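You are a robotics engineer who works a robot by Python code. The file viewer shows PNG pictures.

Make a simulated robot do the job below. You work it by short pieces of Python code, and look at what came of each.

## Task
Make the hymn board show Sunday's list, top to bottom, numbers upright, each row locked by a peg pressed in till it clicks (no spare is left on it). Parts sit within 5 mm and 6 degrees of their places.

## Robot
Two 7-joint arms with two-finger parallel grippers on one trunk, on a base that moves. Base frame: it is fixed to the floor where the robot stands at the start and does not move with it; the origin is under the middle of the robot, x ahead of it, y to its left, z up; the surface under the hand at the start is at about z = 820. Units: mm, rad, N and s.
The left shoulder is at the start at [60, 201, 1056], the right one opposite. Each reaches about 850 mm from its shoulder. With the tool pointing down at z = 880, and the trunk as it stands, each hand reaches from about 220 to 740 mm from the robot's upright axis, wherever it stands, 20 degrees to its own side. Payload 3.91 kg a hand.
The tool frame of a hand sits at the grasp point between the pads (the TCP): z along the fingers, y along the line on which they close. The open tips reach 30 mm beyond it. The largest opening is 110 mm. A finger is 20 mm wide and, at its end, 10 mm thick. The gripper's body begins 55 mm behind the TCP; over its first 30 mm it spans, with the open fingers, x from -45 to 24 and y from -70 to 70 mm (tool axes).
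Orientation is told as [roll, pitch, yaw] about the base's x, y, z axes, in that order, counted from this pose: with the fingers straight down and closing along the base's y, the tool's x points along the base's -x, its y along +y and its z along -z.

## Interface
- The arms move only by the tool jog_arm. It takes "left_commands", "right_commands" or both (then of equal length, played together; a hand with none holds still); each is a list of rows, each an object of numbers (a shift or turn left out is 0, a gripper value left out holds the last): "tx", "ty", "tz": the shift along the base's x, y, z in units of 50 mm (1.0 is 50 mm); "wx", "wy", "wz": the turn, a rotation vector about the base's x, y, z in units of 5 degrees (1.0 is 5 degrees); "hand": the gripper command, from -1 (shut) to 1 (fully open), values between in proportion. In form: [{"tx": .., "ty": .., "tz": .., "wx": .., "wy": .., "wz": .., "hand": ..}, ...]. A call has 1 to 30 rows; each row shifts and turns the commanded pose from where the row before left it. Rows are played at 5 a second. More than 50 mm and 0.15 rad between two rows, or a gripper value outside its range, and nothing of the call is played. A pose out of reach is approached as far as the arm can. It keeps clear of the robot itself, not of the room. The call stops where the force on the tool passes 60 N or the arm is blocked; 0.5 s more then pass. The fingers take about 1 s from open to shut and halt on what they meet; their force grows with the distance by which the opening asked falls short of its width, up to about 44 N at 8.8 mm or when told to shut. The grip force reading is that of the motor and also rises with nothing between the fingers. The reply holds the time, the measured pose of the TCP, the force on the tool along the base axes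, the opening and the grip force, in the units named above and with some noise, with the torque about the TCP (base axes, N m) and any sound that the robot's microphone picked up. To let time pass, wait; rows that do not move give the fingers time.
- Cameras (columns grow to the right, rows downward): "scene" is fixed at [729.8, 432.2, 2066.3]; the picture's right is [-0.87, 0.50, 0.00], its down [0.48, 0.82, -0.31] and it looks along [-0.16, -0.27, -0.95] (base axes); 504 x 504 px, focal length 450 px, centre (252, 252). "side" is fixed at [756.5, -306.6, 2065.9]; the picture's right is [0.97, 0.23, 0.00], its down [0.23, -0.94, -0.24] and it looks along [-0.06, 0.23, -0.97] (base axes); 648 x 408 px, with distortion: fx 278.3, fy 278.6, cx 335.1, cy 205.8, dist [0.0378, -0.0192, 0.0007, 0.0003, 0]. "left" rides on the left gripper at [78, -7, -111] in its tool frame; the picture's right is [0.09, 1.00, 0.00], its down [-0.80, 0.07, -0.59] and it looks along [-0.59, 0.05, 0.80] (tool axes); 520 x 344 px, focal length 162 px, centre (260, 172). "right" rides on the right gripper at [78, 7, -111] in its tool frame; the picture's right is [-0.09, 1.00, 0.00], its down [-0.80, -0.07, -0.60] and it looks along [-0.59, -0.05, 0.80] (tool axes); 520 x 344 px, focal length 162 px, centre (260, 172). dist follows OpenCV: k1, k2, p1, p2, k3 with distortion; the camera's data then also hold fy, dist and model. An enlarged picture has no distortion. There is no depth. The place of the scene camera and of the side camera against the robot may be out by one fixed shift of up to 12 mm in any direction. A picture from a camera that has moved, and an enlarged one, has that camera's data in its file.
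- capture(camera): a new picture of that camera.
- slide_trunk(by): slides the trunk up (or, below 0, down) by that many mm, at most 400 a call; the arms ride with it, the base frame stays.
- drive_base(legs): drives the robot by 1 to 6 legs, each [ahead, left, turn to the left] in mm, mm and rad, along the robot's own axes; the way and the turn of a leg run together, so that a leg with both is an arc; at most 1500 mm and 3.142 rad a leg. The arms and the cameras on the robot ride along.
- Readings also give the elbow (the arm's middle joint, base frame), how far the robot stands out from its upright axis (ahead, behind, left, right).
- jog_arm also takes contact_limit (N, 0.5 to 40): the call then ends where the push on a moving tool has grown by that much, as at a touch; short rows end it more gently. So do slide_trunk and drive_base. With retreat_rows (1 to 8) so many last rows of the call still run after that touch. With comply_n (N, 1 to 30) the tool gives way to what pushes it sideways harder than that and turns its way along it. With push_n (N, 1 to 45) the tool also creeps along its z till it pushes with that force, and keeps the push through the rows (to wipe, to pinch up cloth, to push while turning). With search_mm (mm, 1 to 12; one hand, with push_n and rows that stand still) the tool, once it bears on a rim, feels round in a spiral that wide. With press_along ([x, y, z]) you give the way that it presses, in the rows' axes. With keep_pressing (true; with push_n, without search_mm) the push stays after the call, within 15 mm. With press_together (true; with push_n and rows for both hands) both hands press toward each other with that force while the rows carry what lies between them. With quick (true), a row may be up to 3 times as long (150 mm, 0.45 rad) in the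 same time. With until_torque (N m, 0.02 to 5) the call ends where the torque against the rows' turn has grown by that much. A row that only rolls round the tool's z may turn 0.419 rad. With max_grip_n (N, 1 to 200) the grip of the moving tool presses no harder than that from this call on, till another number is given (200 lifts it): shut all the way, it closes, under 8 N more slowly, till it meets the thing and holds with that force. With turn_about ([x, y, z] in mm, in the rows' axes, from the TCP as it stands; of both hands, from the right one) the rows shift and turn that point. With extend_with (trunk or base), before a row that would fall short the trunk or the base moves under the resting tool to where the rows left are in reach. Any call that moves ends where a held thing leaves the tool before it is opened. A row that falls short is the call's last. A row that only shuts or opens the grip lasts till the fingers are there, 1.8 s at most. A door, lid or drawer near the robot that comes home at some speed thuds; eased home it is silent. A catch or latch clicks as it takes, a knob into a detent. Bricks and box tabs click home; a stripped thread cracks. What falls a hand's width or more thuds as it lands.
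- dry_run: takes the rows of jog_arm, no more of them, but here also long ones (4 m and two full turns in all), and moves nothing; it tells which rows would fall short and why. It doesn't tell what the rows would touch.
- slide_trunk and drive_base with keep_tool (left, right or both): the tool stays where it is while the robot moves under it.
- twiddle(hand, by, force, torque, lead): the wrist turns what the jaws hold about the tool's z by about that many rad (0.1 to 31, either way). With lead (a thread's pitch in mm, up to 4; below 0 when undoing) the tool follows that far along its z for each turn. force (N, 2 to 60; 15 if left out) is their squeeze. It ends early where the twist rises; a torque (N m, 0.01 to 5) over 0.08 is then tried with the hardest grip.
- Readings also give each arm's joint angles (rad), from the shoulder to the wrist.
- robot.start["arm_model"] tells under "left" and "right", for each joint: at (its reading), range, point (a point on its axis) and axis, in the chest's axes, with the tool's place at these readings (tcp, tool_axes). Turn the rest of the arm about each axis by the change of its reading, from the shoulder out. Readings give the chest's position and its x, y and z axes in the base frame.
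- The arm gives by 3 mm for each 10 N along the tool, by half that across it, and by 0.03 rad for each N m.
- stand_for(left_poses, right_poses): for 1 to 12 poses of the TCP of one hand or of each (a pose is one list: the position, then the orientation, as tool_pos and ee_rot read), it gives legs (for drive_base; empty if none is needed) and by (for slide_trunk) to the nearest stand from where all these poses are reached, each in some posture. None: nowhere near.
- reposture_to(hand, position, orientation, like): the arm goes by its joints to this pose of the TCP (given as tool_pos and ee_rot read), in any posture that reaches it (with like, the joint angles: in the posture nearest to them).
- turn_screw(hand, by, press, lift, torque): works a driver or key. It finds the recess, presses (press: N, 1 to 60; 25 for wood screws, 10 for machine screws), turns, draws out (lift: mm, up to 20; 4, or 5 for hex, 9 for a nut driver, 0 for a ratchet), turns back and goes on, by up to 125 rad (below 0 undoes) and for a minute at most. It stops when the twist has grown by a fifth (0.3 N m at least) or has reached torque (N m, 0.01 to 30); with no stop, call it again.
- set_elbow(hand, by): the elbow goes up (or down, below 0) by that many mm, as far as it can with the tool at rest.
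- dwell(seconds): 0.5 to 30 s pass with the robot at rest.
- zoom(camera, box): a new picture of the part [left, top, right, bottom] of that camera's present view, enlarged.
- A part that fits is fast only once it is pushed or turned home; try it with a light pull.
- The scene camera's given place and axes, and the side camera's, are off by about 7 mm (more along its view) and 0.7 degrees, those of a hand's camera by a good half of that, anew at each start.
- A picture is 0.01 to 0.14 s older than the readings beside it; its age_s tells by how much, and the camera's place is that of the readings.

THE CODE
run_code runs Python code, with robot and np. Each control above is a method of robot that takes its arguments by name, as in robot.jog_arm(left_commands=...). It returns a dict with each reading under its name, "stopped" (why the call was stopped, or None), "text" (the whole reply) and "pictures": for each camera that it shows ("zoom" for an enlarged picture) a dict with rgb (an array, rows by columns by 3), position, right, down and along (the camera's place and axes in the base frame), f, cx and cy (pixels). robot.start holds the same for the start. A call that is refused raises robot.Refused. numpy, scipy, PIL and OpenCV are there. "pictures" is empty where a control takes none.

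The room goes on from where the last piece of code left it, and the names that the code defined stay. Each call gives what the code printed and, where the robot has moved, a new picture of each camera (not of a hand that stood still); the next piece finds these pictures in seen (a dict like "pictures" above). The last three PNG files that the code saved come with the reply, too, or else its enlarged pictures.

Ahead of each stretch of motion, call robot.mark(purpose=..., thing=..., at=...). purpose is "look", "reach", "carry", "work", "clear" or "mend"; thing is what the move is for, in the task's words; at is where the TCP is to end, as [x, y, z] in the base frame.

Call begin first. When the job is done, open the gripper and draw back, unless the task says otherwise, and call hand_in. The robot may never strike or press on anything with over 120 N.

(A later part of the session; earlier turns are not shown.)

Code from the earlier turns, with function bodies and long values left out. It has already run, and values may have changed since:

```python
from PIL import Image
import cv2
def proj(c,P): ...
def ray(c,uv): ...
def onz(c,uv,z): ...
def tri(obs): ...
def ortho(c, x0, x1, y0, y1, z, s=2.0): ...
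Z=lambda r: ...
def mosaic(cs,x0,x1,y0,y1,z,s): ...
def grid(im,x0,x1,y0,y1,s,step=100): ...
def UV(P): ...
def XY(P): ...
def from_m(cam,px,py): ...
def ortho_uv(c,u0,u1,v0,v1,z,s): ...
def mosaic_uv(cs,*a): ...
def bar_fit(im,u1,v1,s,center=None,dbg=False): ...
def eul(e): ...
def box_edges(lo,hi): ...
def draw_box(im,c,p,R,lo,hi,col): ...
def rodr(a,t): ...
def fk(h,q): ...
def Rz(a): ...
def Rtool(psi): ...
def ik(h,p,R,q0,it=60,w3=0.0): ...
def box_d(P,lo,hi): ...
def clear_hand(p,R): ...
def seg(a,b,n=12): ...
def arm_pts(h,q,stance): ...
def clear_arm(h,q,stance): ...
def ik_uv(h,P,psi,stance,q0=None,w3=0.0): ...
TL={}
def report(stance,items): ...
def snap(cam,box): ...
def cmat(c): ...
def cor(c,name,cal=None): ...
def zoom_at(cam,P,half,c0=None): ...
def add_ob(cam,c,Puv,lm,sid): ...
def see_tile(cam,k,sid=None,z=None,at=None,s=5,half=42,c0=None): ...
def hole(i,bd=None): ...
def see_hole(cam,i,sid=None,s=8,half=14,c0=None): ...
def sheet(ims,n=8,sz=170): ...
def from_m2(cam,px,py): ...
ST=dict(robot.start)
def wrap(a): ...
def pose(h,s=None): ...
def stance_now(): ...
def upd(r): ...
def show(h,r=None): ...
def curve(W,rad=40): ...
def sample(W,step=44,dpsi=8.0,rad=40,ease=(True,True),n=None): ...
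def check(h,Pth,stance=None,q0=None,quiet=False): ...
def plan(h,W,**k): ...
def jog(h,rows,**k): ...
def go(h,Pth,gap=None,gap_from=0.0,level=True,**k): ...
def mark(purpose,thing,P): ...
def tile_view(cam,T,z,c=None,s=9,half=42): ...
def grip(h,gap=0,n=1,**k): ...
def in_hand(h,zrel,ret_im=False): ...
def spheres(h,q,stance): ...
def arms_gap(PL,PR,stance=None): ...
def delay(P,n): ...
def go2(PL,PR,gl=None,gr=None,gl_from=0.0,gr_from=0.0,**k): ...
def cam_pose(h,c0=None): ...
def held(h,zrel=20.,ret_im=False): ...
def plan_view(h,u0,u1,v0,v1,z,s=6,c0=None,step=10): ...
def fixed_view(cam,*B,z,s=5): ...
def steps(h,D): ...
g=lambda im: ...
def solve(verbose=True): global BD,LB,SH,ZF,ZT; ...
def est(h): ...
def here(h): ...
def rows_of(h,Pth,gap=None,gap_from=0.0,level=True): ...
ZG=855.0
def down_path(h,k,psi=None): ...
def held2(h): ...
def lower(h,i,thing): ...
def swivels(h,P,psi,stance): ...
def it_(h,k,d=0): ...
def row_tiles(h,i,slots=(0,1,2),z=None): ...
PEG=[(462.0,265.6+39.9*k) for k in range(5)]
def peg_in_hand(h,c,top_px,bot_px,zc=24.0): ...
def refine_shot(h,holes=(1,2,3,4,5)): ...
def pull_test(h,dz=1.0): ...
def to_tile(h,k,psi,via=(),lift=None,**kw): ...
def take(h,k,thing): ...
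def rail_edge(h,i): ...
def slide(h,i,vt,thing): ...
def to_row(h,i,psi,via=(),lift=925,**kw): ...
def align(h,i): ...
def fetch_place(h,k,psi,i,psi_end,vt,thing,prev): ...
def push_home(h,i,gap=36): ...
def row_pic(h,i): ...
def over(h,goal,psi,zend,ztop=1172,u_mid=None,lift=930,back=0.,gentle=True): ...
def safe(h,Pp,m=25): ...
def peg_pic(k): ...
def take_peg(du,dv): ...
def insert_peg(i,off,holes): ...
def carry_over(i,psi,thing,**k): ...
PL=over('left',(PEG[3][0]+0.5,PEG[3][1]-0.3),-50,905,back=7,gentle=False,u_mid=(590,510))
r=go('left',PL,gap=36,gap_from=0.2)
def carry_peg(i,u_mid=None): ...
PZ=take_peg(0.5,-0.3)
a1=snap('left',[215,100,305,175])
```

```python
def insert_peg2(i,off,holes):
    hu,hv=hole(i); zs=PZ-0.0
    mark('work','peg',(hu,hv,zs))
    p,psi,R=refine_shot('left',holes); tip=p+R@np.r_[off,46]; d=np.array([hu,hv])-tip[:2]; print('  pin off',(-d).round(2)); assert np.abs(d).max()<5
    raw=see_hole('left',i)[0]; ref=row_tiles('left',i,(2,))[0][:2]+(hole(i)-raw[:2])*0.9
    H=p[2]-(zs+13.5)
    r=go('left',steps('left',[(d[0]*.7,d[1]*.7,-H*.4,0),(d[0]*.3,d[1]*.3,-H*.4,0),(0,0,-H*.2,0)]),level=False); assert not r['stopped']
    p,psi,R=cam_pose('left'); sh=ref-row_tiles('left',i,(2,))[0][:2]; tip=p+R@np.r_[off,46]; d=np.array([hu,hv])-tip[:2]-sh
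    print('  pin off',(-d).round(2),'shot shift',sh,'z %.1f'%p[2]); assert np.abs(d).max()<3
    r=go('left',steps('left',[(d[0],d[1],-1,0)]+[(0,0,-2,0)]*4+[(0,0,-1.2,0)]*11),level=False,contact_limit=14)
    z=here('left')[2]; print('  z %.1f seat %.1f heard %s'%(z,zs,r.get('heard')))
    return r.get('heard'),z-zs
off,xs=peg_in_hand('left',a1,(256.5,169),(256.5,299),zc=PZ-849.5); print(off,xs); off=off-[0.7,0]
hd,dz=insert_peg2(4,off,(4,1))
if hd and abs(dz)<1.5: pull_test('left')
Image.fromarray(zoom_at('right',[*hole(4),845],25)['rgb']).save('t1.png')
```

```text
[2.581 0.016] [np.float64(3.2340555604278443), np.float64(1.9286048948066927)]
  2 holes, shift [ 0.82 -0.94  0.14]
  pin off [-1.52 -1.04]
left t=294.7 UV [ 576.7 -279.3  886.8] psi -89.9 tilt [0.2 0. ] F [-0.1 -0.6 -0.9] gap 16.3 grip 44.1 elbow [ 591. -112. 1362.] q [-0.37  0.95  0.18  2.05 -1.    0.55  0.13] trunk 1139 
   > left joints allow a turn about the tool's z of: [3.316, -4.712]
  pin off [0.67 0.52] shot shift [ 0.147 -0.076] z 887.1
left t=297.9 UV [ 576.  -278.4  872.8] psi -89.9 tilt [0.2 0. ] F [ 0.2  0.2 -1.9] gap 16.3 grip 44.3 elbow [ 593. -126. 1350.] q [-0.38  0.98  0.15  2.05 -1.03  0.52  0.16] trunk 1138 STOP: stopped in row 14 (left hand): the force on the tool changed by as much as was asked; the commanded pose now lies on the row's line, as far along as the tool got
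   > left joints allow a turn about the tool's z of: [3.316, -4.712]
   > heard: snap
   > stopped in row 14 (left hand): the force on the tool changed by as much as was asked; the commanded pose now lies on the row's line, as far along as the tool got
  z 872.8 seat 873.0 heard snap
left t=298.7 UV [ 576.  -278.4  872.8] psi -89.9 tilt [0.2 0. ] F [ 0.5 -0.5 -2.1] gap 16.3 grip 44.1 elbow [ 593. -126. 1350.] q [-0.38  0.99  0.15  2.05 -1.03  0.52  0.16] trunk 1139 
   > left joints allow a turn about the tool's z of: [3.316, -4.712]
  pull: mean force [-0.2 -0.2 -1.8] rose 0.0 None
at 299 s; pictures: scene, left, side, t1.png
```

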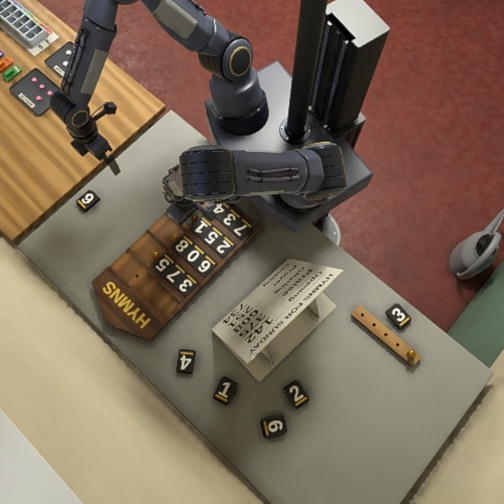

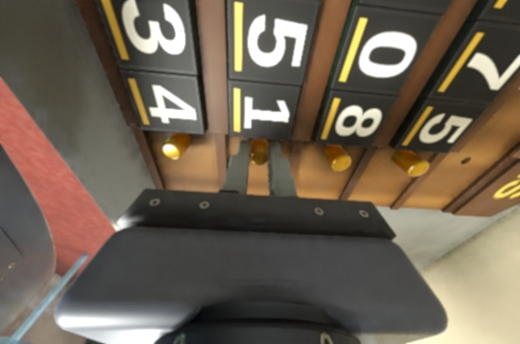

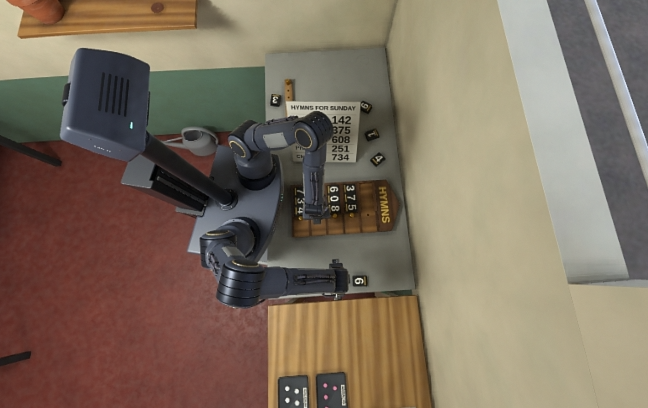

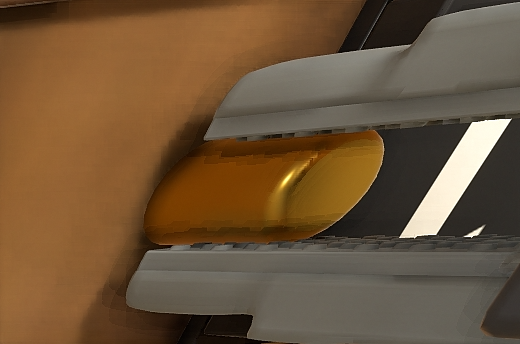

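```python
mark('clear','peg',(*hole(4),930))
r=grip('left',27)
p=here('left'); u,v,a=TL['1a']; a+=360
W=[(p[0],p[1],940,p[3]),(720,-170,965,60),(u-8,-20,945,180),(u,40,935,a),(u,v-12,905,a),(u,v,880,a),(u,v,ZG,a)]
PL=plan('left',W,rad=[25,60,50,20,12,8])
o,q=check('left',PL); print(o[-12:].round()); print(arm_pts('left',q,stance_now())[2].round())
print(robot.dry_run(left_commands=rows_of('left',PL[::2]))['text'])
sw=swivels('left',(u,v,ZG),a,stance_now())
for c_,q_ in sorted(sw,key=lambda x:x[1][2])[::2]: print(round(c_),q_.round(2),arm_pts('left',q_,stance_now())[2][3].round())
```

```text
left t=299.5 UV [ 576.  -277.8  873.2] psi -89.9 tilt [0.1 0. ] F [ 0.2 -0.1  1.4] gap 27.3 grip 0.1 elbow [ 596. -121. 1350.] q [-0.38  0.98  0.16  2.04 -1.03  0.52  0.15] trunk 1139 
   > left joints allow a turn about the tool's z of: [3.316, -4.712]
  check left rows 42 ikerr 0.0 arm 20 (row 42) hand 34 (row 39) wall 20 q_end [ 0.15  1.12 -0.8   1.19  0.53  0.86  2.83]
[[  0. 123.  61.  86.]
 [  0. 119.  56.  71.]
 [  0. 113.  52.  58.]
 [  0. 107.  49.  47.]
 [  0. 100.  48.  38.]
 [  0.  92.  48.  32.]
 [  0.  82.  46.  24.]
 [  0.  63.  41.  20.]
 [  0.  44.  34.  20.]
 [  0.  27.  42.  20.]
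 [  0.  24.  50.  20.]
 [  0.  20.  52.  20.]]
[[ 338.  -82.  988.]
 [ 351.  -28. 1139.]
 [ 445.  -23. 1176.]
 [ 665.  -11. 1263.]
 [ 728.   32. 1198.]
 [ 863.  121. 1060.]
 [ 863.  121.  990.]]
every row is in reach
4 [ 0.23  2.02 -2.52  1.19  2.26  1.83  2.67] [643. -86. 979.]
14 [ 0.12  1.92 -2.26  1.19  2.04  1.71  2.58] [ 656. -109. 1017.]
21 [ 0.04  1.8  -2.01  1.19  1.81  1.56  2.53] [ 667. -122. 1063.]
22 [-0.01  1.66 -1.77  1.19  1.59  1.4   2.51] [ 675. -123. 1113.]
22 [-0.02  1.51 -1.53  1.19  1.35  1.24  2.53] [ 678. -110. 1162.]
23 [ 0.    1.37 -1.3   1.19  1.11  1.09  2.58] [ 678.  -85. 1204.]
24 [ 0.05  1.24 -1.07  1.19  0.86  0.97  2.68] [ 674.  -53. 1237.]
21 [ 0.13  1.14 -0.85  1.19  0.59  0.88  2.8 ] [ 667.  -19. 1259.]
16 [ 0.22  1.06 -0.63  1.19  0.33  0.82  2.95] [ 659.   16. 1272.]
at 300 s; pictures: scene, left, side
```

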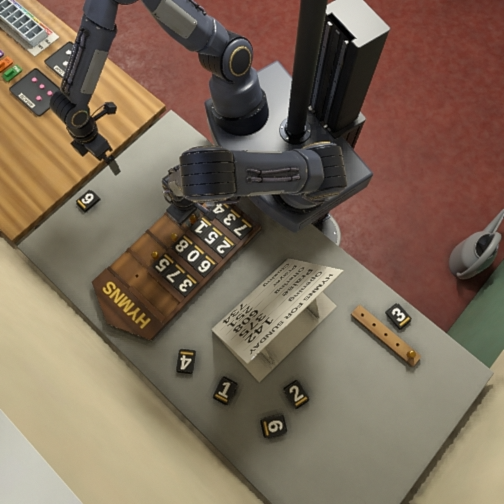

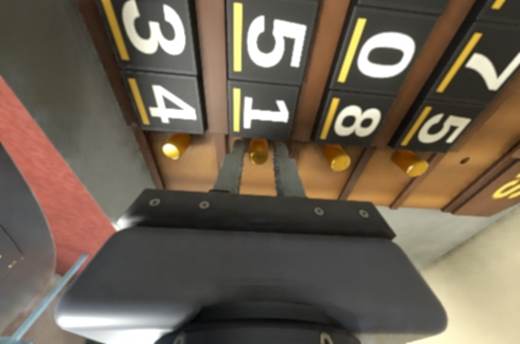

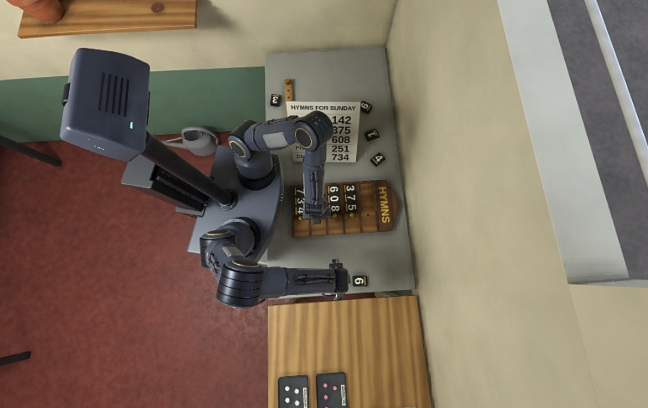

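```python
mark('reach','number 1',(u,v,ZG))
PL=plan('left',[(p[0],p[1],935,p[3]+8),(800,-100,955,135)],rad=25,dpsi=8.45,ease=(True,False)); safe('left',PL)
r=go('left',PL,gap=62,gap_from=0.2); assert not r['stopped']
PL=plan('left',[(u-8,-20,945,182),(u,50,935,a),(u,v-14,910,a)],rad=[50,30],step=30,ease=(False,True)); o,q=check('left',PL)
o2,_=check('left',sample([PL[-1],(u,v,880,a),(u,v,ZG,a)],step=10),q0=q)
assert o[:,1].min()>25 and o2[:,1].min()>12
r=go('left',PL)
print('arm clearance now %.0f'%clear_arm('left',np.array(ST['left_joint angles']),stance_now()))
PL=plan('left',[(u,v,882,a),(u,v,ZG,a)],step=10,rad=8); o,q=check('left',PL)
print(see_tile('left','1a')[0],TL['1a'])
c1=snap('scene',[150,290,290,430]); c2=snap('side',[300,80,410,190])
Image.fromarray(c1['rgb']).save('t1.png');Image.fromarray(c2['rgb']).save('t2.png')
```

```text
check left rows 28 ikerr 0.0 arm 142 (row 28) hand 80 (row 28) wall 99 q_end [-0.34  0.84 -0.61  1.59  0.13  0.78  2.42]
  arms gap 144 (row 1), end 293
left t=305.7 UV [ 801.4 -101.2  956.3] psi 135.1 tilt [ 0.1 -0.2] F [0.5 0.6 0.1] gap 62.5 grip 0.0 elbow [ 580.  -86. 1382.] q [-0.35  0.83 -0.62  1.59  0.14  0.79  2.42] trunk 1139 
   > left joints allow a turn about the tool's z of: [6.283, -1.222]
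  check left rows 12 ikerr 0.0 arm 32 (row 12) hand 33 (row 10) wall 20 q_end [ 0.07  1.01 -0.81  1.24  0.45  0.93  2.89]
  check left rows 8 ikerr 0.0 arm 20 (row 8) hand 38 (row 0) wall 20 q_end [ 0.16  1.11 -0.77  1.19  0.49  0.85  2.86]
left t=308.5 UV [862.7 108.5 909.6] psi 195.5 tilt [-0.2  0.1] F [-0.1 -0.5  0.7] gap 62.5 grip 0.1 elbow [ 649.  -31. 1299.] q [ 0.04  1.03 -0.89  1.24  0.54  0.95  2.84] trunk 1138 
   > left joints allow a turn about the tool's z of: [6.283, -0.349]
arm clearance now 32
  check left rows 8 ikerr 0.0 arm 21 (row 8) hand 38 (row 0) wall 20 q_end [ 0.13  1.13 -0.84  1.19  0.58  0.88  2.81]
[ 863.162  119.084 -163.992   33.529    4.772] [ 862.639  120.658 -163.997]
at 308 s; pictures: scene, left, side, t1.png, t2.png
```

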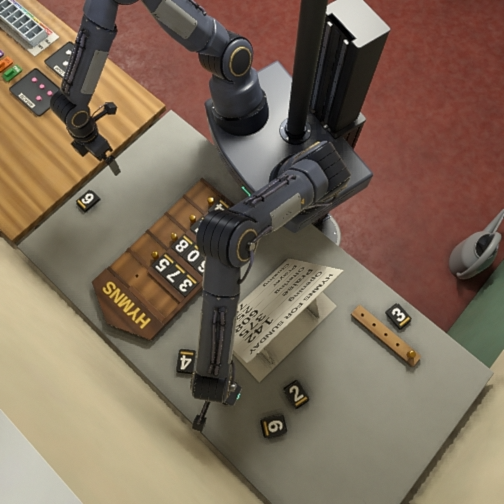

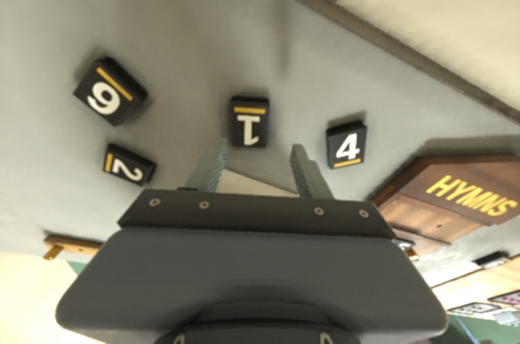

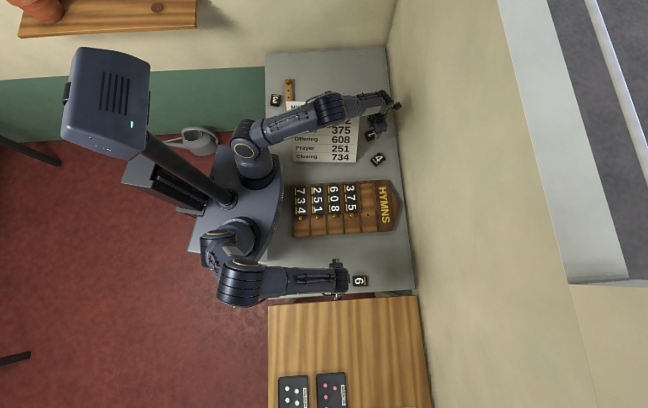

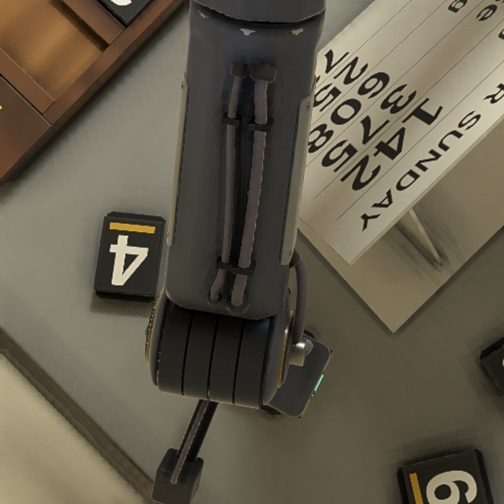

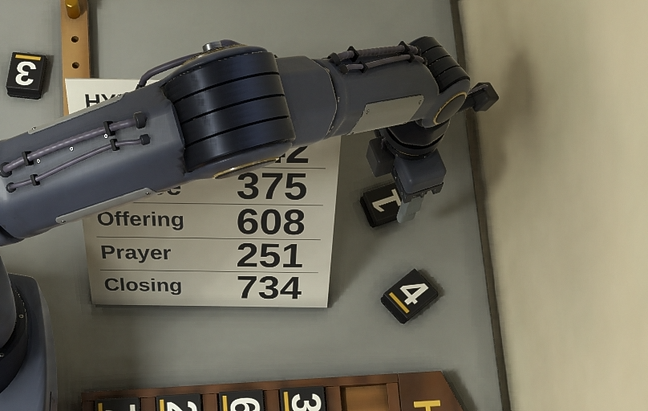

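```python
PL=plan('left',[(u+0.3,v-1.5,882,a),(u+0.3,v-1.5,ZG,a)],step=10,rad=8)
r=go('left',PL,contact_limit=4); assert not r['stopped']
take('left','1a','number 1')
p=here('left'); hu,hv=hole(1)
PL=plan('left',[(p[0],p[1]-4,895,p[3]),(p[0],50,930,p[3]),(p[0]-10,-20,940,175),(hu,hv-22,930,0),(hu,hv-22,891,0)],rad=[15,30,50,25],dpsi=8.4)
o,q=check('left',PL); print(o[:8].round()); assert o[:,0].max()<1 and o[:,1].min()>15 and o[:,2].min()>25 and o[:,3].min()>15
arms_gap(PL,np.array([here('right')]))
mark('carry','number 1',(hu,hv-22,872))
r=go('left',PL); assert not r['stopped']
if lower('left',1,'number 1'): print(slide('left',1,-232,'number 1'))
```

```text
left t=311.6 UV [863.8 119.8 855.2] psi 196.5 tilt [ 0.  -0.3] F [ 0.4 -0.1 -0.1] gap 62.5 grip 0.1 elbow [ 664.  -17. 1263.] q [ 0.13  1.12 -0.84  1.2   0.58  0.87  2.81] trunk 1138 
   > left joints allow a turn about the tool's z of: [6.283, -0.349]
  tile off: ahead -0.8 left -1.1 angle -0.4, z 855.2, bar 33.50
left t=312.8 UV [862.5 118.9 856.3] psi 196.5 tilt [-0.1 -0.3] F [0.4 0.1 0.7] gap 43.7 grip 44.3 elbow [ 666.  -18. 1264.] q [ 0.13  1.12 -0.84  1.2   0.58  0.88  2.81] trunk 1138 
   > left joints allow a turn about the tool's z of: [6.283, -0.349]
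  check left rows 28 ikerr 0.0 arm 23 (row 0) hand 35 (row 3) wall 19 q_end [-0.32  1.16 -0.13  1.24 -0.29  0.86  0.72]
[[  0.  23.  52.  19.]
 [  0.  25.  47.  19.]
 [  0.  32.  37.  19.]
 [  0.  52.  35.  20.]
 [  0.  70.  45.  23.]
 [  0.  84.  50.  28.]
 [  0.  96.  55.  30.]
 [  0. 107.  61.  33.]]
  arms gap 157 (row 26), end 164
left t=318.8 UV [ 801.7 -297.7  890.8] psi -0.1 tilt [-0.2 -0.1] F [0.3 0.5 0.5] gap 43.7 grip 44.2 elbow [ 622. -145. 1301.] q [-0.34  1.15 -0.14  1.25 -0.27  0.85  0.7 ] trunk 1139 
   > left joints allow a turn about the tool's z of: [4.189, -2.967]
  tile [ 799.75 -298.33  870.18   -0.22   33.69] channel 802.23 sd 0.22 model 802.94 ok True -> du 2.48 dpsi 0.07
left t=321.4 UV [ 805.  -300.   871.9] psi -0.0 tilt [-0.2 -0.1] F [ 0.9  0.2 -0.8] gap 43.7 grip 43.7 elbow [ 627. -151. 1291.] q [-0.32  1.2  -0.15  1.23 -0.27  0.83  0.7 ] trunk 1139 STOP: stopped in row 11 (left hand): the force on the tool changed by as much as was asked; the commanded pose now lies on the row's line, as far along as the tool got
   > left joints allow a turn about the tool's z of: [4.014, -2.967]
   > stopped in row 11 (left hand): the force on the tool changed by as much as was asked; the commanded pose now lies on the row's line, as far along as the tool got
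  touch z 872.0 expected 871.7
left t=324.7 UV [ 803.6 -232.1  874. ] psi -0.0 tilt [-0.2 -0.1] F [ 0.4  0.6 -0.3] gap 43.7 grip 44.2 elbow [ 632. -109. 1310.] q [-0.23  1.09 -0.17  1.39 -0.29  0.74  0.61] trunk 1139 
   > left joints allow a turn about the tool's z of: [4.014, -3.142]
True
at 325 s; pictures: scene, left, side, 1010_zoom.png, 1021_zoom.png, 1023_zoom.png
```

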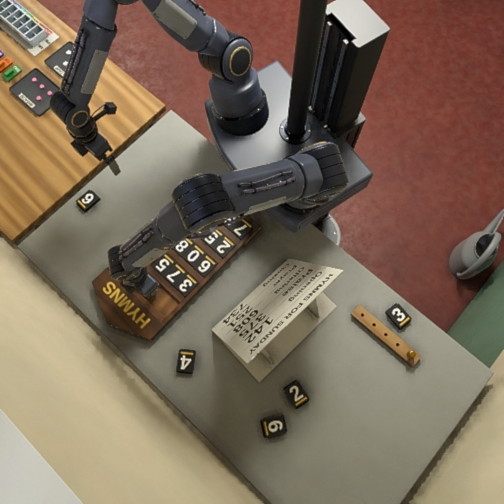

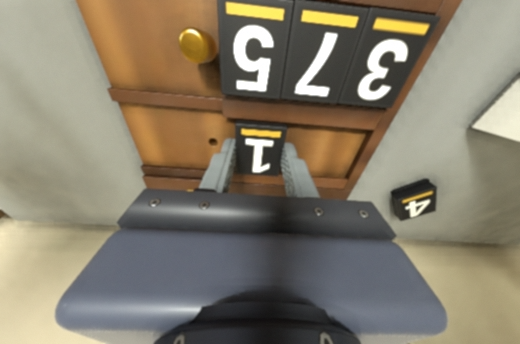

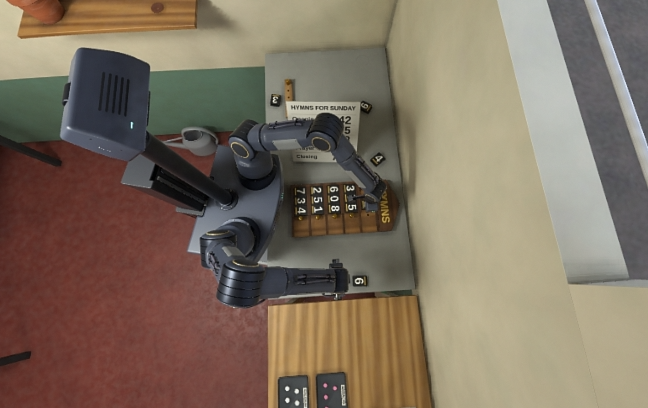

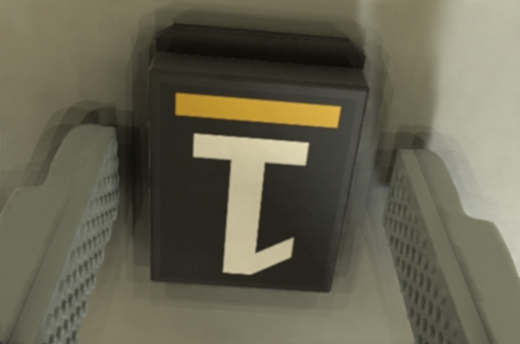

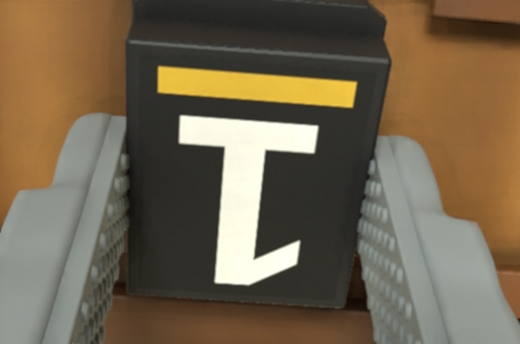

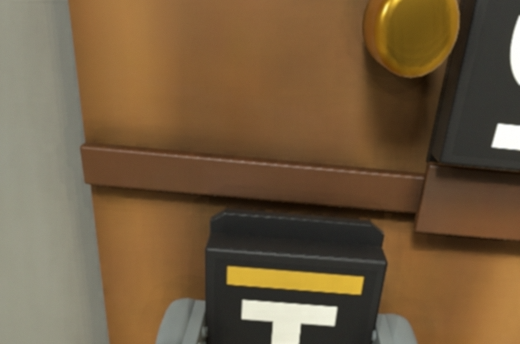

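```python
print(TL['4a'])
print(fetch_place('left','4a',TL['4a'][2],1,0,-232,'number 4','number 1'))
```

```text
[877.057  -9.614  36.276]
left t=325.6 UV [ 805.  -231.6  871.9] psi -0.1 tilt [0.  0.3] F [-0.4  0.1  0. ] gap 49.8 grip 0.1 elbow [ 634. -108. 1311.] q [-0.24  1.09 -0.17  1.39 -0.3   0.74  0.62] trunk 1139 
   > left joints allow a turn about the tool's z of: [4.014, -3.142]
  check left rows 11 ikerr 0.0 arm 80 (row 11) hand 43 (row 11) wall 45 q_end [ 0.16  1.05 -0.28  1.22 -0.13  0.78  0.67]
  arms gap 215 (row 2), end 293
left t=328.4 UV [877.1  -8.4 854.4] psi 36.2 tilt [-0.  -0.1] F [ 0.3 -0.4 -0.1] gap 65.8 grip 0.1 elbow [ 655.    0. 1281.] q [ 0.16  1.05 -0.29  1.23 -0.12  0.78  0.66] trunk 1139 
   > left joints allow a turn about the tool's z of: [4.189, -2.967]
  tile off: ahead -0.8 left -0.9 angle -0.1, z 854.2, bar 33.51
left t=329.6 UV [877.2  -8.3 854.6] psi 36.2 tilt [-0.2 -0.1] F [-1.2  0.2 -0.2] gap 43.4 grip 43.4 elbow [ 654.   -1. 1286.] q [ 0.16  1.05 -0.29  1.23 -0.12  0.79  0.66] trunk 1139 
   > left joints allow a turn about the tool's z of: [4.189, -2.967]
  check left rows 11 ikerr 0.0 arm 79 (row 0) hand 44 (row 0) wall 45 q_end [-0.35  1.16 -0.16  1.25 -0.25  0.85  0.69]
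left t=332.2 UV [ 802.5 -301.4  891.4] psi -0.1 tilt [ 0.2 -0.1] F [ 0.   0.8 -0.3] gap 43.4 grip 44.3 elbow [ 620. -147. 1304.] q [-0.35  1.15 -0.15  1.25 -0.26  0.85  0.7 ] trunk 1138 
   > left joints allow a turn about the tool's z of: [4.189, -2.967]
  tile [ 802.41 -301.54  872.72   -0.09   33.62] channel 802.18 sd 0.16 model 802.94 ok True -> du -0.23 dpsi -0.06
left t=334.8 UV [ 801.7 -301.9  870.2] psi -0.2 tilt [0. 0.] F [ 0.6  0.6 -0.1] gap 43.4 grip 44.0 elbow [ 628. -155. 1290.] q [-0.34  1.2  -0.16  1.24 -0.26  0.82  0.7 ] trunk 1138 STOP: stopped in row 11 (left hand): the force on the tool changed by as much as was asked; the commanded pose now lies on the row's line, as far along as the tool got
   > left joints allow a turn about the tool's z of: [4.189, -2.967]
   > stopped in row 11 (left hand): the force on the tool changed by as much as was asked; the commanded pose now lies on the row's line, as far along as the tool got
  touch z 870.8 expected 870.4
left t=338.0 UV [ 801.2 -230.3  870.8] psi -0.1 tilt [-0.1 -0.1] F [-0.1 -2.   2.4] gap 43.4 grip 43.8 elbow [ 631. -109. 1308.] q [-0.24  1.09 -0.18  1.4  -0.28  0.73  0.61] trunk 1138 
   > left joints allow a turn about the tool's z of: [4.014, -3.142]
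True
at 338 s; pictures: scene, side, 1042_zoom.png, 1052_zoom.png, 1054_zoom.png
```

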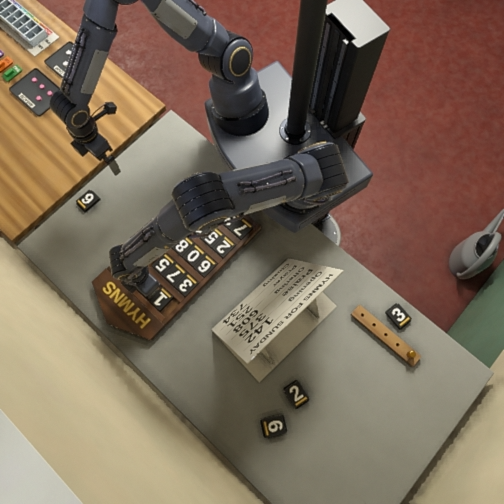

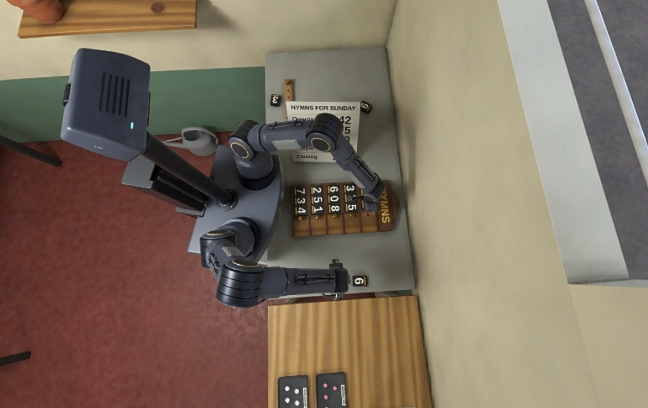

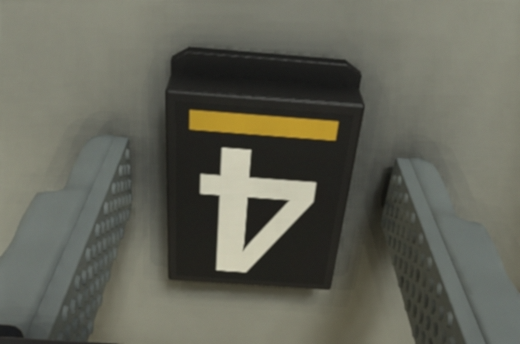

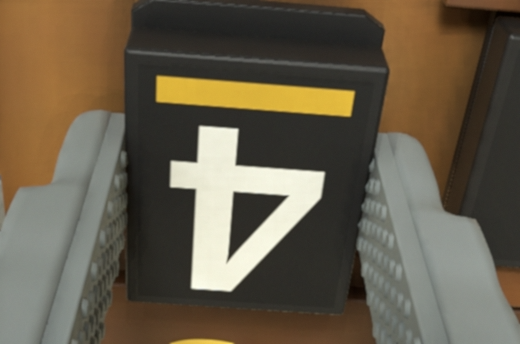

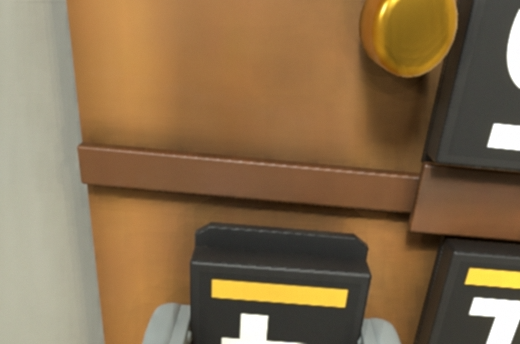

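```python
p=here('left'); mark('clear','number 4',(p[0],p[1],925))
r=grip('left',50)
def over2(h,goal,psi,zend,ztop=1176):
    """over the card to or from a place close behind it"""
    p=here(h); u,v=goal[:2]; a0=p[3]
    if v>p[1]: W=[p[:3],(p[0],p[1],930),(770,20,ztop),(u,v-12,ztop),(u,v,950),(u,v,zend)]; rad=[30,90,70,40]
    else: W=[p[:3],(p[0],p[1],950),(p[0],p[1]-12,ztop),(770,20,ztop),(u,v,945),(u,v,zend)]; rad=[30,70,90,40]
    W=np.array(W,float); s=np.r_[0,np.cumsum(np.linalg.norm(np.diff(W[1:5],axis=0),axis=1))]; ps=np.r_[a0,a0+(psi-a0)*s/s[-1],psi]
    return sample(np.c_[W,ps],rad=rad)
PL=over2('left',TL['2L'],TL['2L'][2],ZG); PL=np.vstack([PL[:-1],[(PL[-2]+2*PL[-1])/3],PL[-1:]]); safe('left',PL,35)
mark('reach','number 2',(*TL['2L'][:2],ZG))
r=go('left',PL,gap=64,gap_from=0.2); assert not r['stopped']
take('left','2L','number 2')
hu,hv=hole(1); PL=over2('left',(hu,hv-22),0,891); safe('left',PL,35)
mark('carry','number 2',(hu,hv-22,872))
r=go('left',PL); assert not r['stopped']
if lower('left',1,'number 2') and slide('left',1,-260,'number 2'):
    print(push_home('left',1)); row_pic('left',1)
```

```text
left t=338.8 UV [ 801.7 -229.6  869.7] psi -0.1 tilt [-0.1  0.1] F [-0.4  0.3  0. ] gap 49.8 grip 0.1 elbow [ 631. -109. 1308.] q [-0.24  1.09 -0.18  1.4  -0.28  0.73  0.61] trunk 1138 
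   > left joints allow a turn about the tool's z of: [4.014, -3.142]
  check left rows 25 ikerr 0.0 arm 68 (row 23) hand 54 (row 11) wall 136 q_end [ 0.84  0.79 -0.09  1.4  -0.24  0.69 -2.33]
  arms gap 211 (row 2), end 293
left t=344.8 UV [744.4 265.7 855.5] psi -105.7 tilt [-0.2  0. ] F [-0.2 -0.  -0.3] gap 63.7 grip 0.0 elbow [ 568.  174. 1305.] q [ 0.83  0.78 -0.09  1.41 -0.24  0.69 -2.32] trunk 1136 
   > left joints allow a turn about the tool's z of: [1.047, -6.109]
  tile off: ahead -1.1 left -0.9 angle -0.0, z 855.5, bar 33.72
left t=345.9 UV [744.7 266.2 855.4] psi -105.7 tilt [-0.3 -0.1] F [-1.3 -0.2  0.9] gap 43.5 grip 44.5 elbow [ 566.  174. 1300.] q [ 0.83  0.78 -0.09  1.4  -0.24  0.7  -2.32] trunk 1136 
   > left joints allow a turn about the tool's z of: [1.047, -6.109]
  check left rows 24 ikerr 0.0 arm 67 (row 1) hand 55 (row 12) wall 135 q_end [-0.33  1.16 -0.14  1.24 -0.27  0.86  0.71]
  arms gap 156 (row 22), end 163
left t=351.7 UV [ 803.4 -299.5  891.5] psi -0.3 tilt [0.1 0.1] F [-0.1  1.1 -1.2] gap 43.5 grip 44.1 elbow [ 621. -145. 1300.] q [-0.33  1.15 -0.13  1.25 -0.29  0.86  0.72] trunk 1138 
   > left joints allow a turn about the tool's z of: [4.189, -2.967]
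  tile [ 801.61 -299.22  871.25   -0.35   33.82] channel 803.13 sd 0.15 model 802.94 ok True -> du 1.52 dpsi 0.20
left t=354.1 UV [ 805.2 -299.2  871.3] psi -0.3 tilt [0.1 0.1] F [ 0.2 -0.5  0. ] gap 43.5 grip 43.4 elbow [ 627. -147. 1286.] q [-0.32  1.2  -0.13  1.23 -0.3   0.83  0.71] trunk 1138 STOP: stopped in row 9 (left hand): the force on the tool changed by as much as was asked; the commanded pose now lies on the row's line, as far along as the tool got
   > left joints allow a turn about the tool's z of: [4.189, -2.967]
   > stopped in row 9 (left hand): the force on the tool changed by as much as was asked; the commanded pose now lies on the row's line, as far along as the tool got
  touch z 871.4 expected 871.3
left t=356.1 UV [ 803.9 -260.3  871.7] psi 0.3 tilt [-0.   0.3] F [-0.6  0.2 -0.7] gap 43.5 grip 43.6 elbow [ 630. -125. 1302.] q [-0.27  1.13 -0.15  1.33 -0.3   0.78  0.68] trunk 1138 
   > left joints allow a turn about the tool's z of: [4.014, -3.142]
left t=356.9 UV [ 804.2 -260.1  872. ] psi 0.3 tilt [-0.1  0.4] F [ 0.8 -0.1  0. ] gap 49.6 grip 0.0 elbow [ 631. -124. 1302.] q [-0.27  1.13 -0.15  1.33 -0.3   0.78  0.68] trunk 1138 
   > left joints allow a turn about the tool's z of: [4.014, -3.142]
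left t=359.0 UV [ 801.9 -318.6  871.2] psi 0.3 tilt [-0.2  0.5] F [-0.5  0.1 -0.6] gap 35.8 grip 0.1 elbow [ 623. -161. 1280.] q [-0.35  1.23 -0.14  1.18 -0.28  0.86  0.74] trunk 1138 
   > left joints allow a turn about the tool's z of: [4.189, -2.793]
left t=362.0 UV [ 803.7 -292.8  872.6] psi 0.3 tilt [-0.2  0.2] F [-1.6 -2.5 -0.3] gap 35.5 grip 0.1 elbow [ 628. -144. 1294.] q [-0.31  1.18 -0.14  1.25 -0.28  0.82  0.71] trunk 1138 STOP: stopped in row 12 (left hand): the force on the tool changed by as much as was asked; the commanded pose now lies on the row's line, as far along as the tool got
   > left joints allow a turn about the tool's z of: [4.189, -2.967]
   > stopped in row 12 (left hand): the force on the tool changed by as much as was asked; the commanded pose now lies on the row's line, as far along as the tool got
  pushed to -293.0, expected -293.4
True
at 362 s; pictures: scene, left, side, row.png
```

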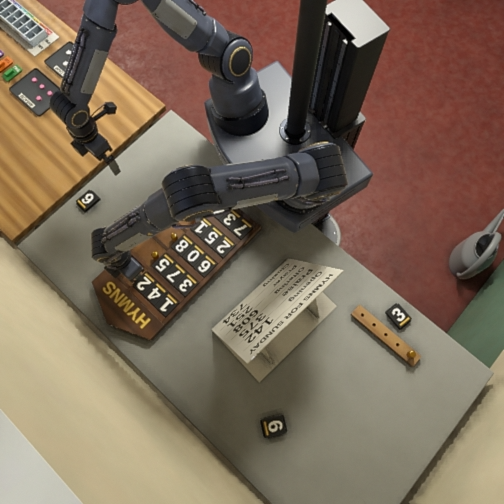

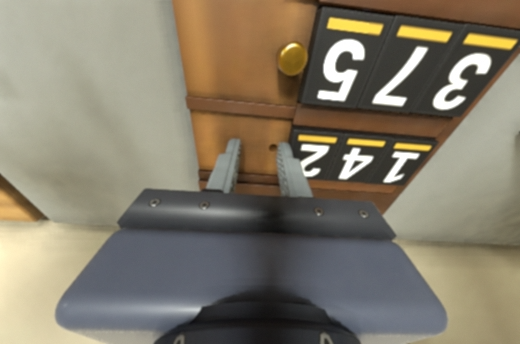

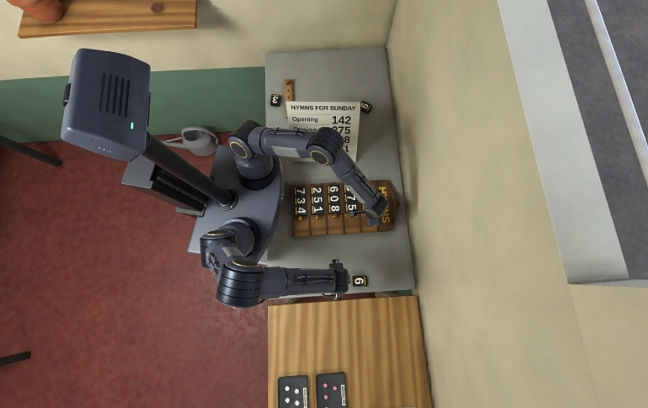

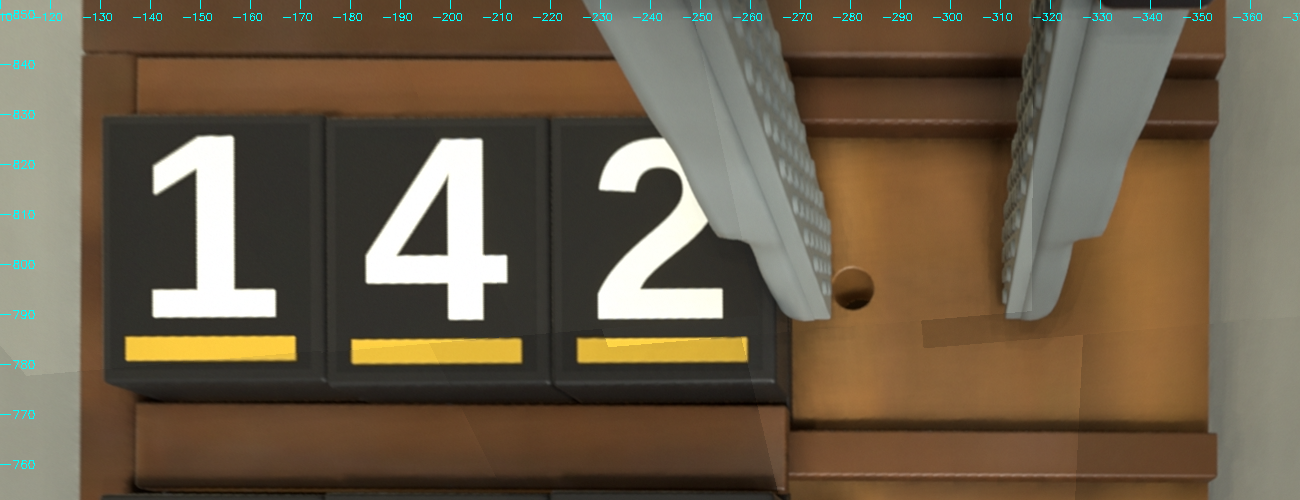

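```python
PL=over('left',(PEG[4][0]+0.8,PEG[4][1]-0.3),-50,905,back=7,gentle=False,u_mid=(660,550),ztop=1178); safe('left',PL,30)
mark('reach','peg',(*PEG[4],873))
r=go('left',PL,gap=36,gap_from=0.2); assert not r['stopped']
print(cam_pose('left')[:2],PEG[4]); Image.fromarray(peg_pic(4)).save('t1.png')
```

```text
check left rows 26 ikerr 0.0 arm 108 (row 26) hand 42 (row 17) wall 135 q_end [ 1.03  0.7  -0.84  1.53  0.73  0.84 -2.71]
  arms gap 162 (row 2), end 293
left t=368.3 UV [463.5 424.4 904.9] psi -50.0 tilt [ 0.1 -0.2] F [-0.8  0.8 -0.5] gap 35.7 grip 0.0 elbow [ 514.  199. 1322.] q [ 1.05  0.68 -0.8   1.54  0.7   0.83 -2.68] trunk 1138 
   > left joints allow a turn about the tool's z of: [1.396, -5.934]
(array([463.658, 424.914, 904.265]), np.float64(-49.98223596654171)) (462.0, 425.20000000000005)
at 368 s; pictures: scene, left, side, t1.png
```

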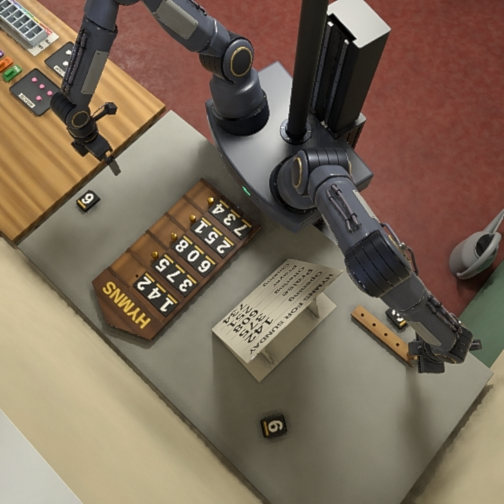

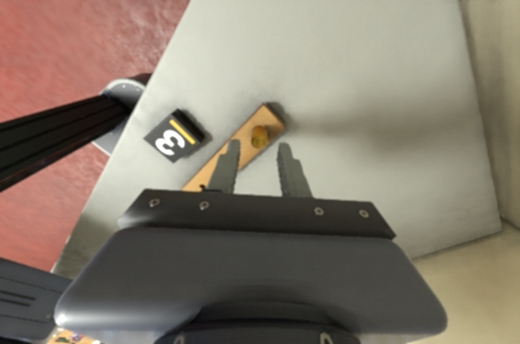

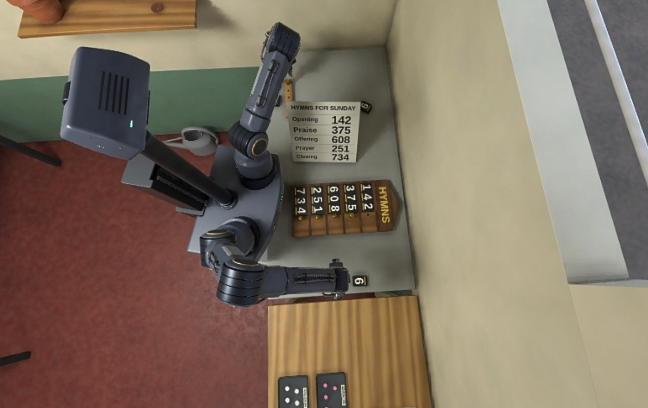

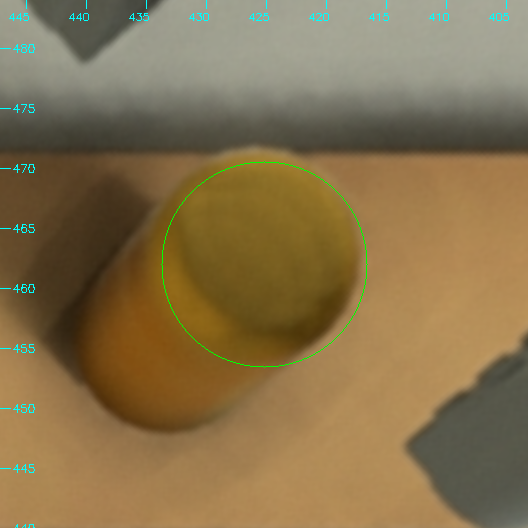

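```python
PZ=take_peg(-0.8,0.8); print(PZ)
carry_peg(1,(550,660))
a1=snap('left',[215,100,305,175])
Image.fromarray(cv2.resize(g(a1['rgb']),None,fx=2,fy=2,interpolation=cv2.INTER_CUBIC)).save('t1.png')
print(row_tiles('left',1,(1,2)),see_hole('left',1)[0],hole(1))
```

```text
left t=369.6 UV [462.  426.7 874.1] psi -50.0 tilt [ 0.1 -0.2] F [ 0.2  0.4 -1.1] gap 35.7 grip 0.0 elbow [ 517.  213. 1302.] q [ 1.1   0.74 -0.74  1.52  0.74  0.78 -2.71] trunk 1138 
   > left joints allow a turn about the tool's z of: [1.396, -5.934]
left t=370.4 UV [462.4 426.6 874.2] psi -50.6 tilt [ 0.1 -0.2] F [-0.3 -0.4  0.1] gap 16.4 grip 44.3 elbow [ 515.  216. 1303.] q [ 1.1   0.74 -0.74  1.52  0.73  0.78 -2.72] trunk 1138 
   > left joints allow a turn about the tool's z of: [1.396, -5.934]
873.7849758003168
  check left rows 28 ikerr 0.0 arm 99 (row 0) hand 50 (row 12) wall 111 q_end [-0.3   1.1  -0.12  1.29 -0.31  0.87 -0.87]
  arms gap 181 (row 26), end 187
left t=377.0 UV [ 803.6 -280.2  906.9] psi -89.9 tilt [0.3 0. ] F [-0.8  0.6 -1.3] gap 16.4 grip 43.9 elbow [ 623. -116. 1315.] q [-0.27  1.08 -0.06  1.31 -0.39  0.86 -0.82] trunk 1137 
   > left joints allow a turn about the tool's z of: [2.443, -4.538]
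[array([ 0.6, -0.7, -0.2, 34. ]), array([ 0.4, -2.4, -0.1, 34.1])] [ 804.341 -277.781    9.149    0.17 ] [ 802.938 -278.279]
at 377 s; pictures: scene, left, side, t1.png
```

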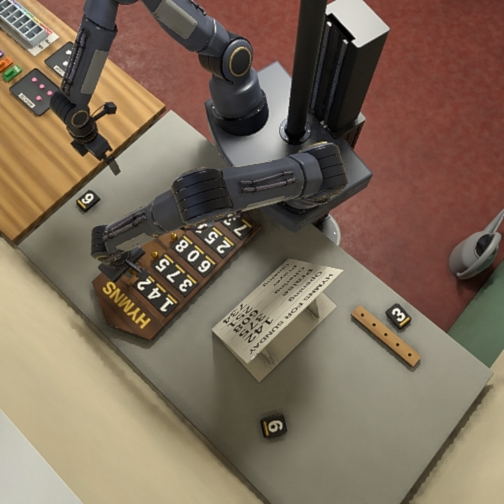

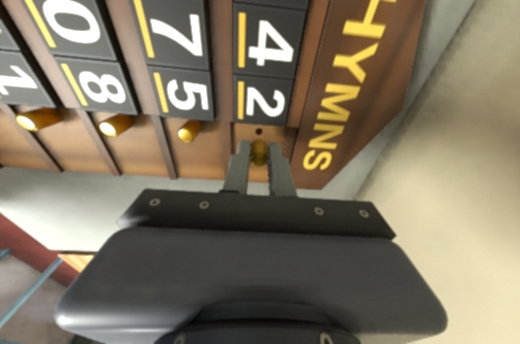

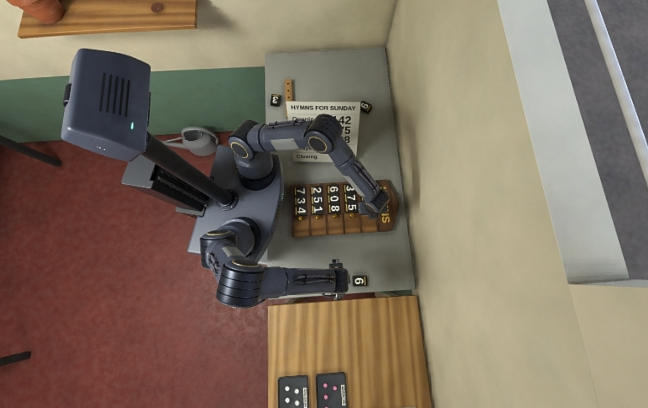

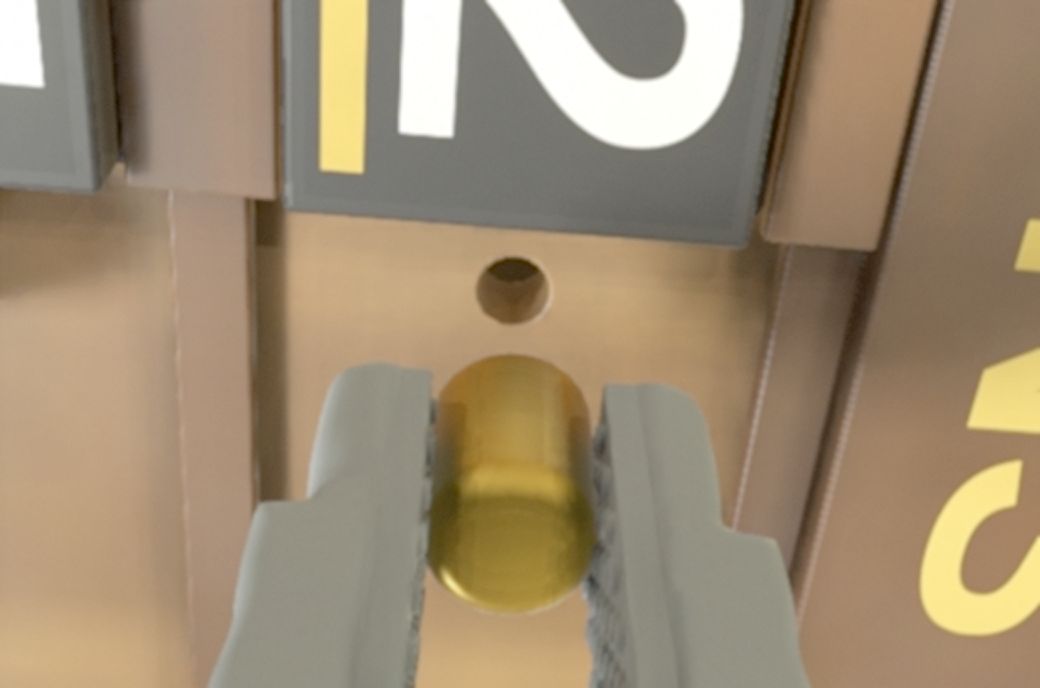

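```python
off,xs=peg_in_hand('left',a1,(256,177),(256,306.5),zc=PZ-849.5); print(off,xs); off=off-[0.6,0]
hd,dz=insert_peg2(1,off,(1,))
if hd and abs(dz)<1.5: pull_test('left',1.2)
Image.fromarray(zoom_at('right',[*hole(1),845],25)['rgb']).save('t1.png')
```

```text
[0.311 0.089] [np.float64(1.0545260119645263), np.float64(-0.4335183371091489)]
  1 holes, shift [-1.3  -0.56 -0.15]
  pin off [ 0.19 -1.74]
left t=378.0 UV [ 801.6 -278.2  886.5] psi -89.9 tilt [0.3 0. ] F [-0.4  0.1 -0.7] gap 16.4 grip 43.9 elbow [ 629. -120. 1302.] q [-0.26  1.12 -0.06  1.31 -0.4   0.83 -0.81] trunk 1137 
   > left joints allow a turn about the tool's z of: [2.443, -4.712]
  pin off [ 0.48 -0.38] shot shift [ 0.336 -1.146] z 886.2
left t=381.6 UV [ 802.2 -277.4  873.3] psi -89.9 tilt [0.5 0.1] F [ 2.8  1.1 -0.8] gap 16.5 grip 44.9 elbow [ 633. -121. 1294.] q [-0.25  1.14 -0.06  1.31 -0.4   0.8  -0.81] trunk 1137 STOP: stopped in row 16 (left hand): the force on the tool changed by as much as was asked; the commanded pose now lies on the row's line, as far along as the tool got
   > left joints allow a turn about the tool's z of: [2.443, -4.712]
   > heard: snap
   > stopped in row 16 (left hand): the force on the tool changed by as much as was asked; the commanded pose now lies on the row's line, as far along as the tool got
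  z 874.0 seat 873.8 heard snap
left t=382.5 UV [ 802.2 -277.4  873.3] psi -89.9 tilt [0.5 0.1] F [ 3.1 -0.  -2.8] gap 16.5 grip 43.7 elbow [ 635. -122. 1298.] q [-0.25  1.14 -0.07  1.31 -0.41  0.8  -0.81] trunk 1137 
   > left joints allow a turn about the tool's z of: [2.443, -4.538]
  pull: mean force [ 3.1  1.  -3.3] rose 0.0 None
at 383 s; pictures: scene, left, side, t1.png
```

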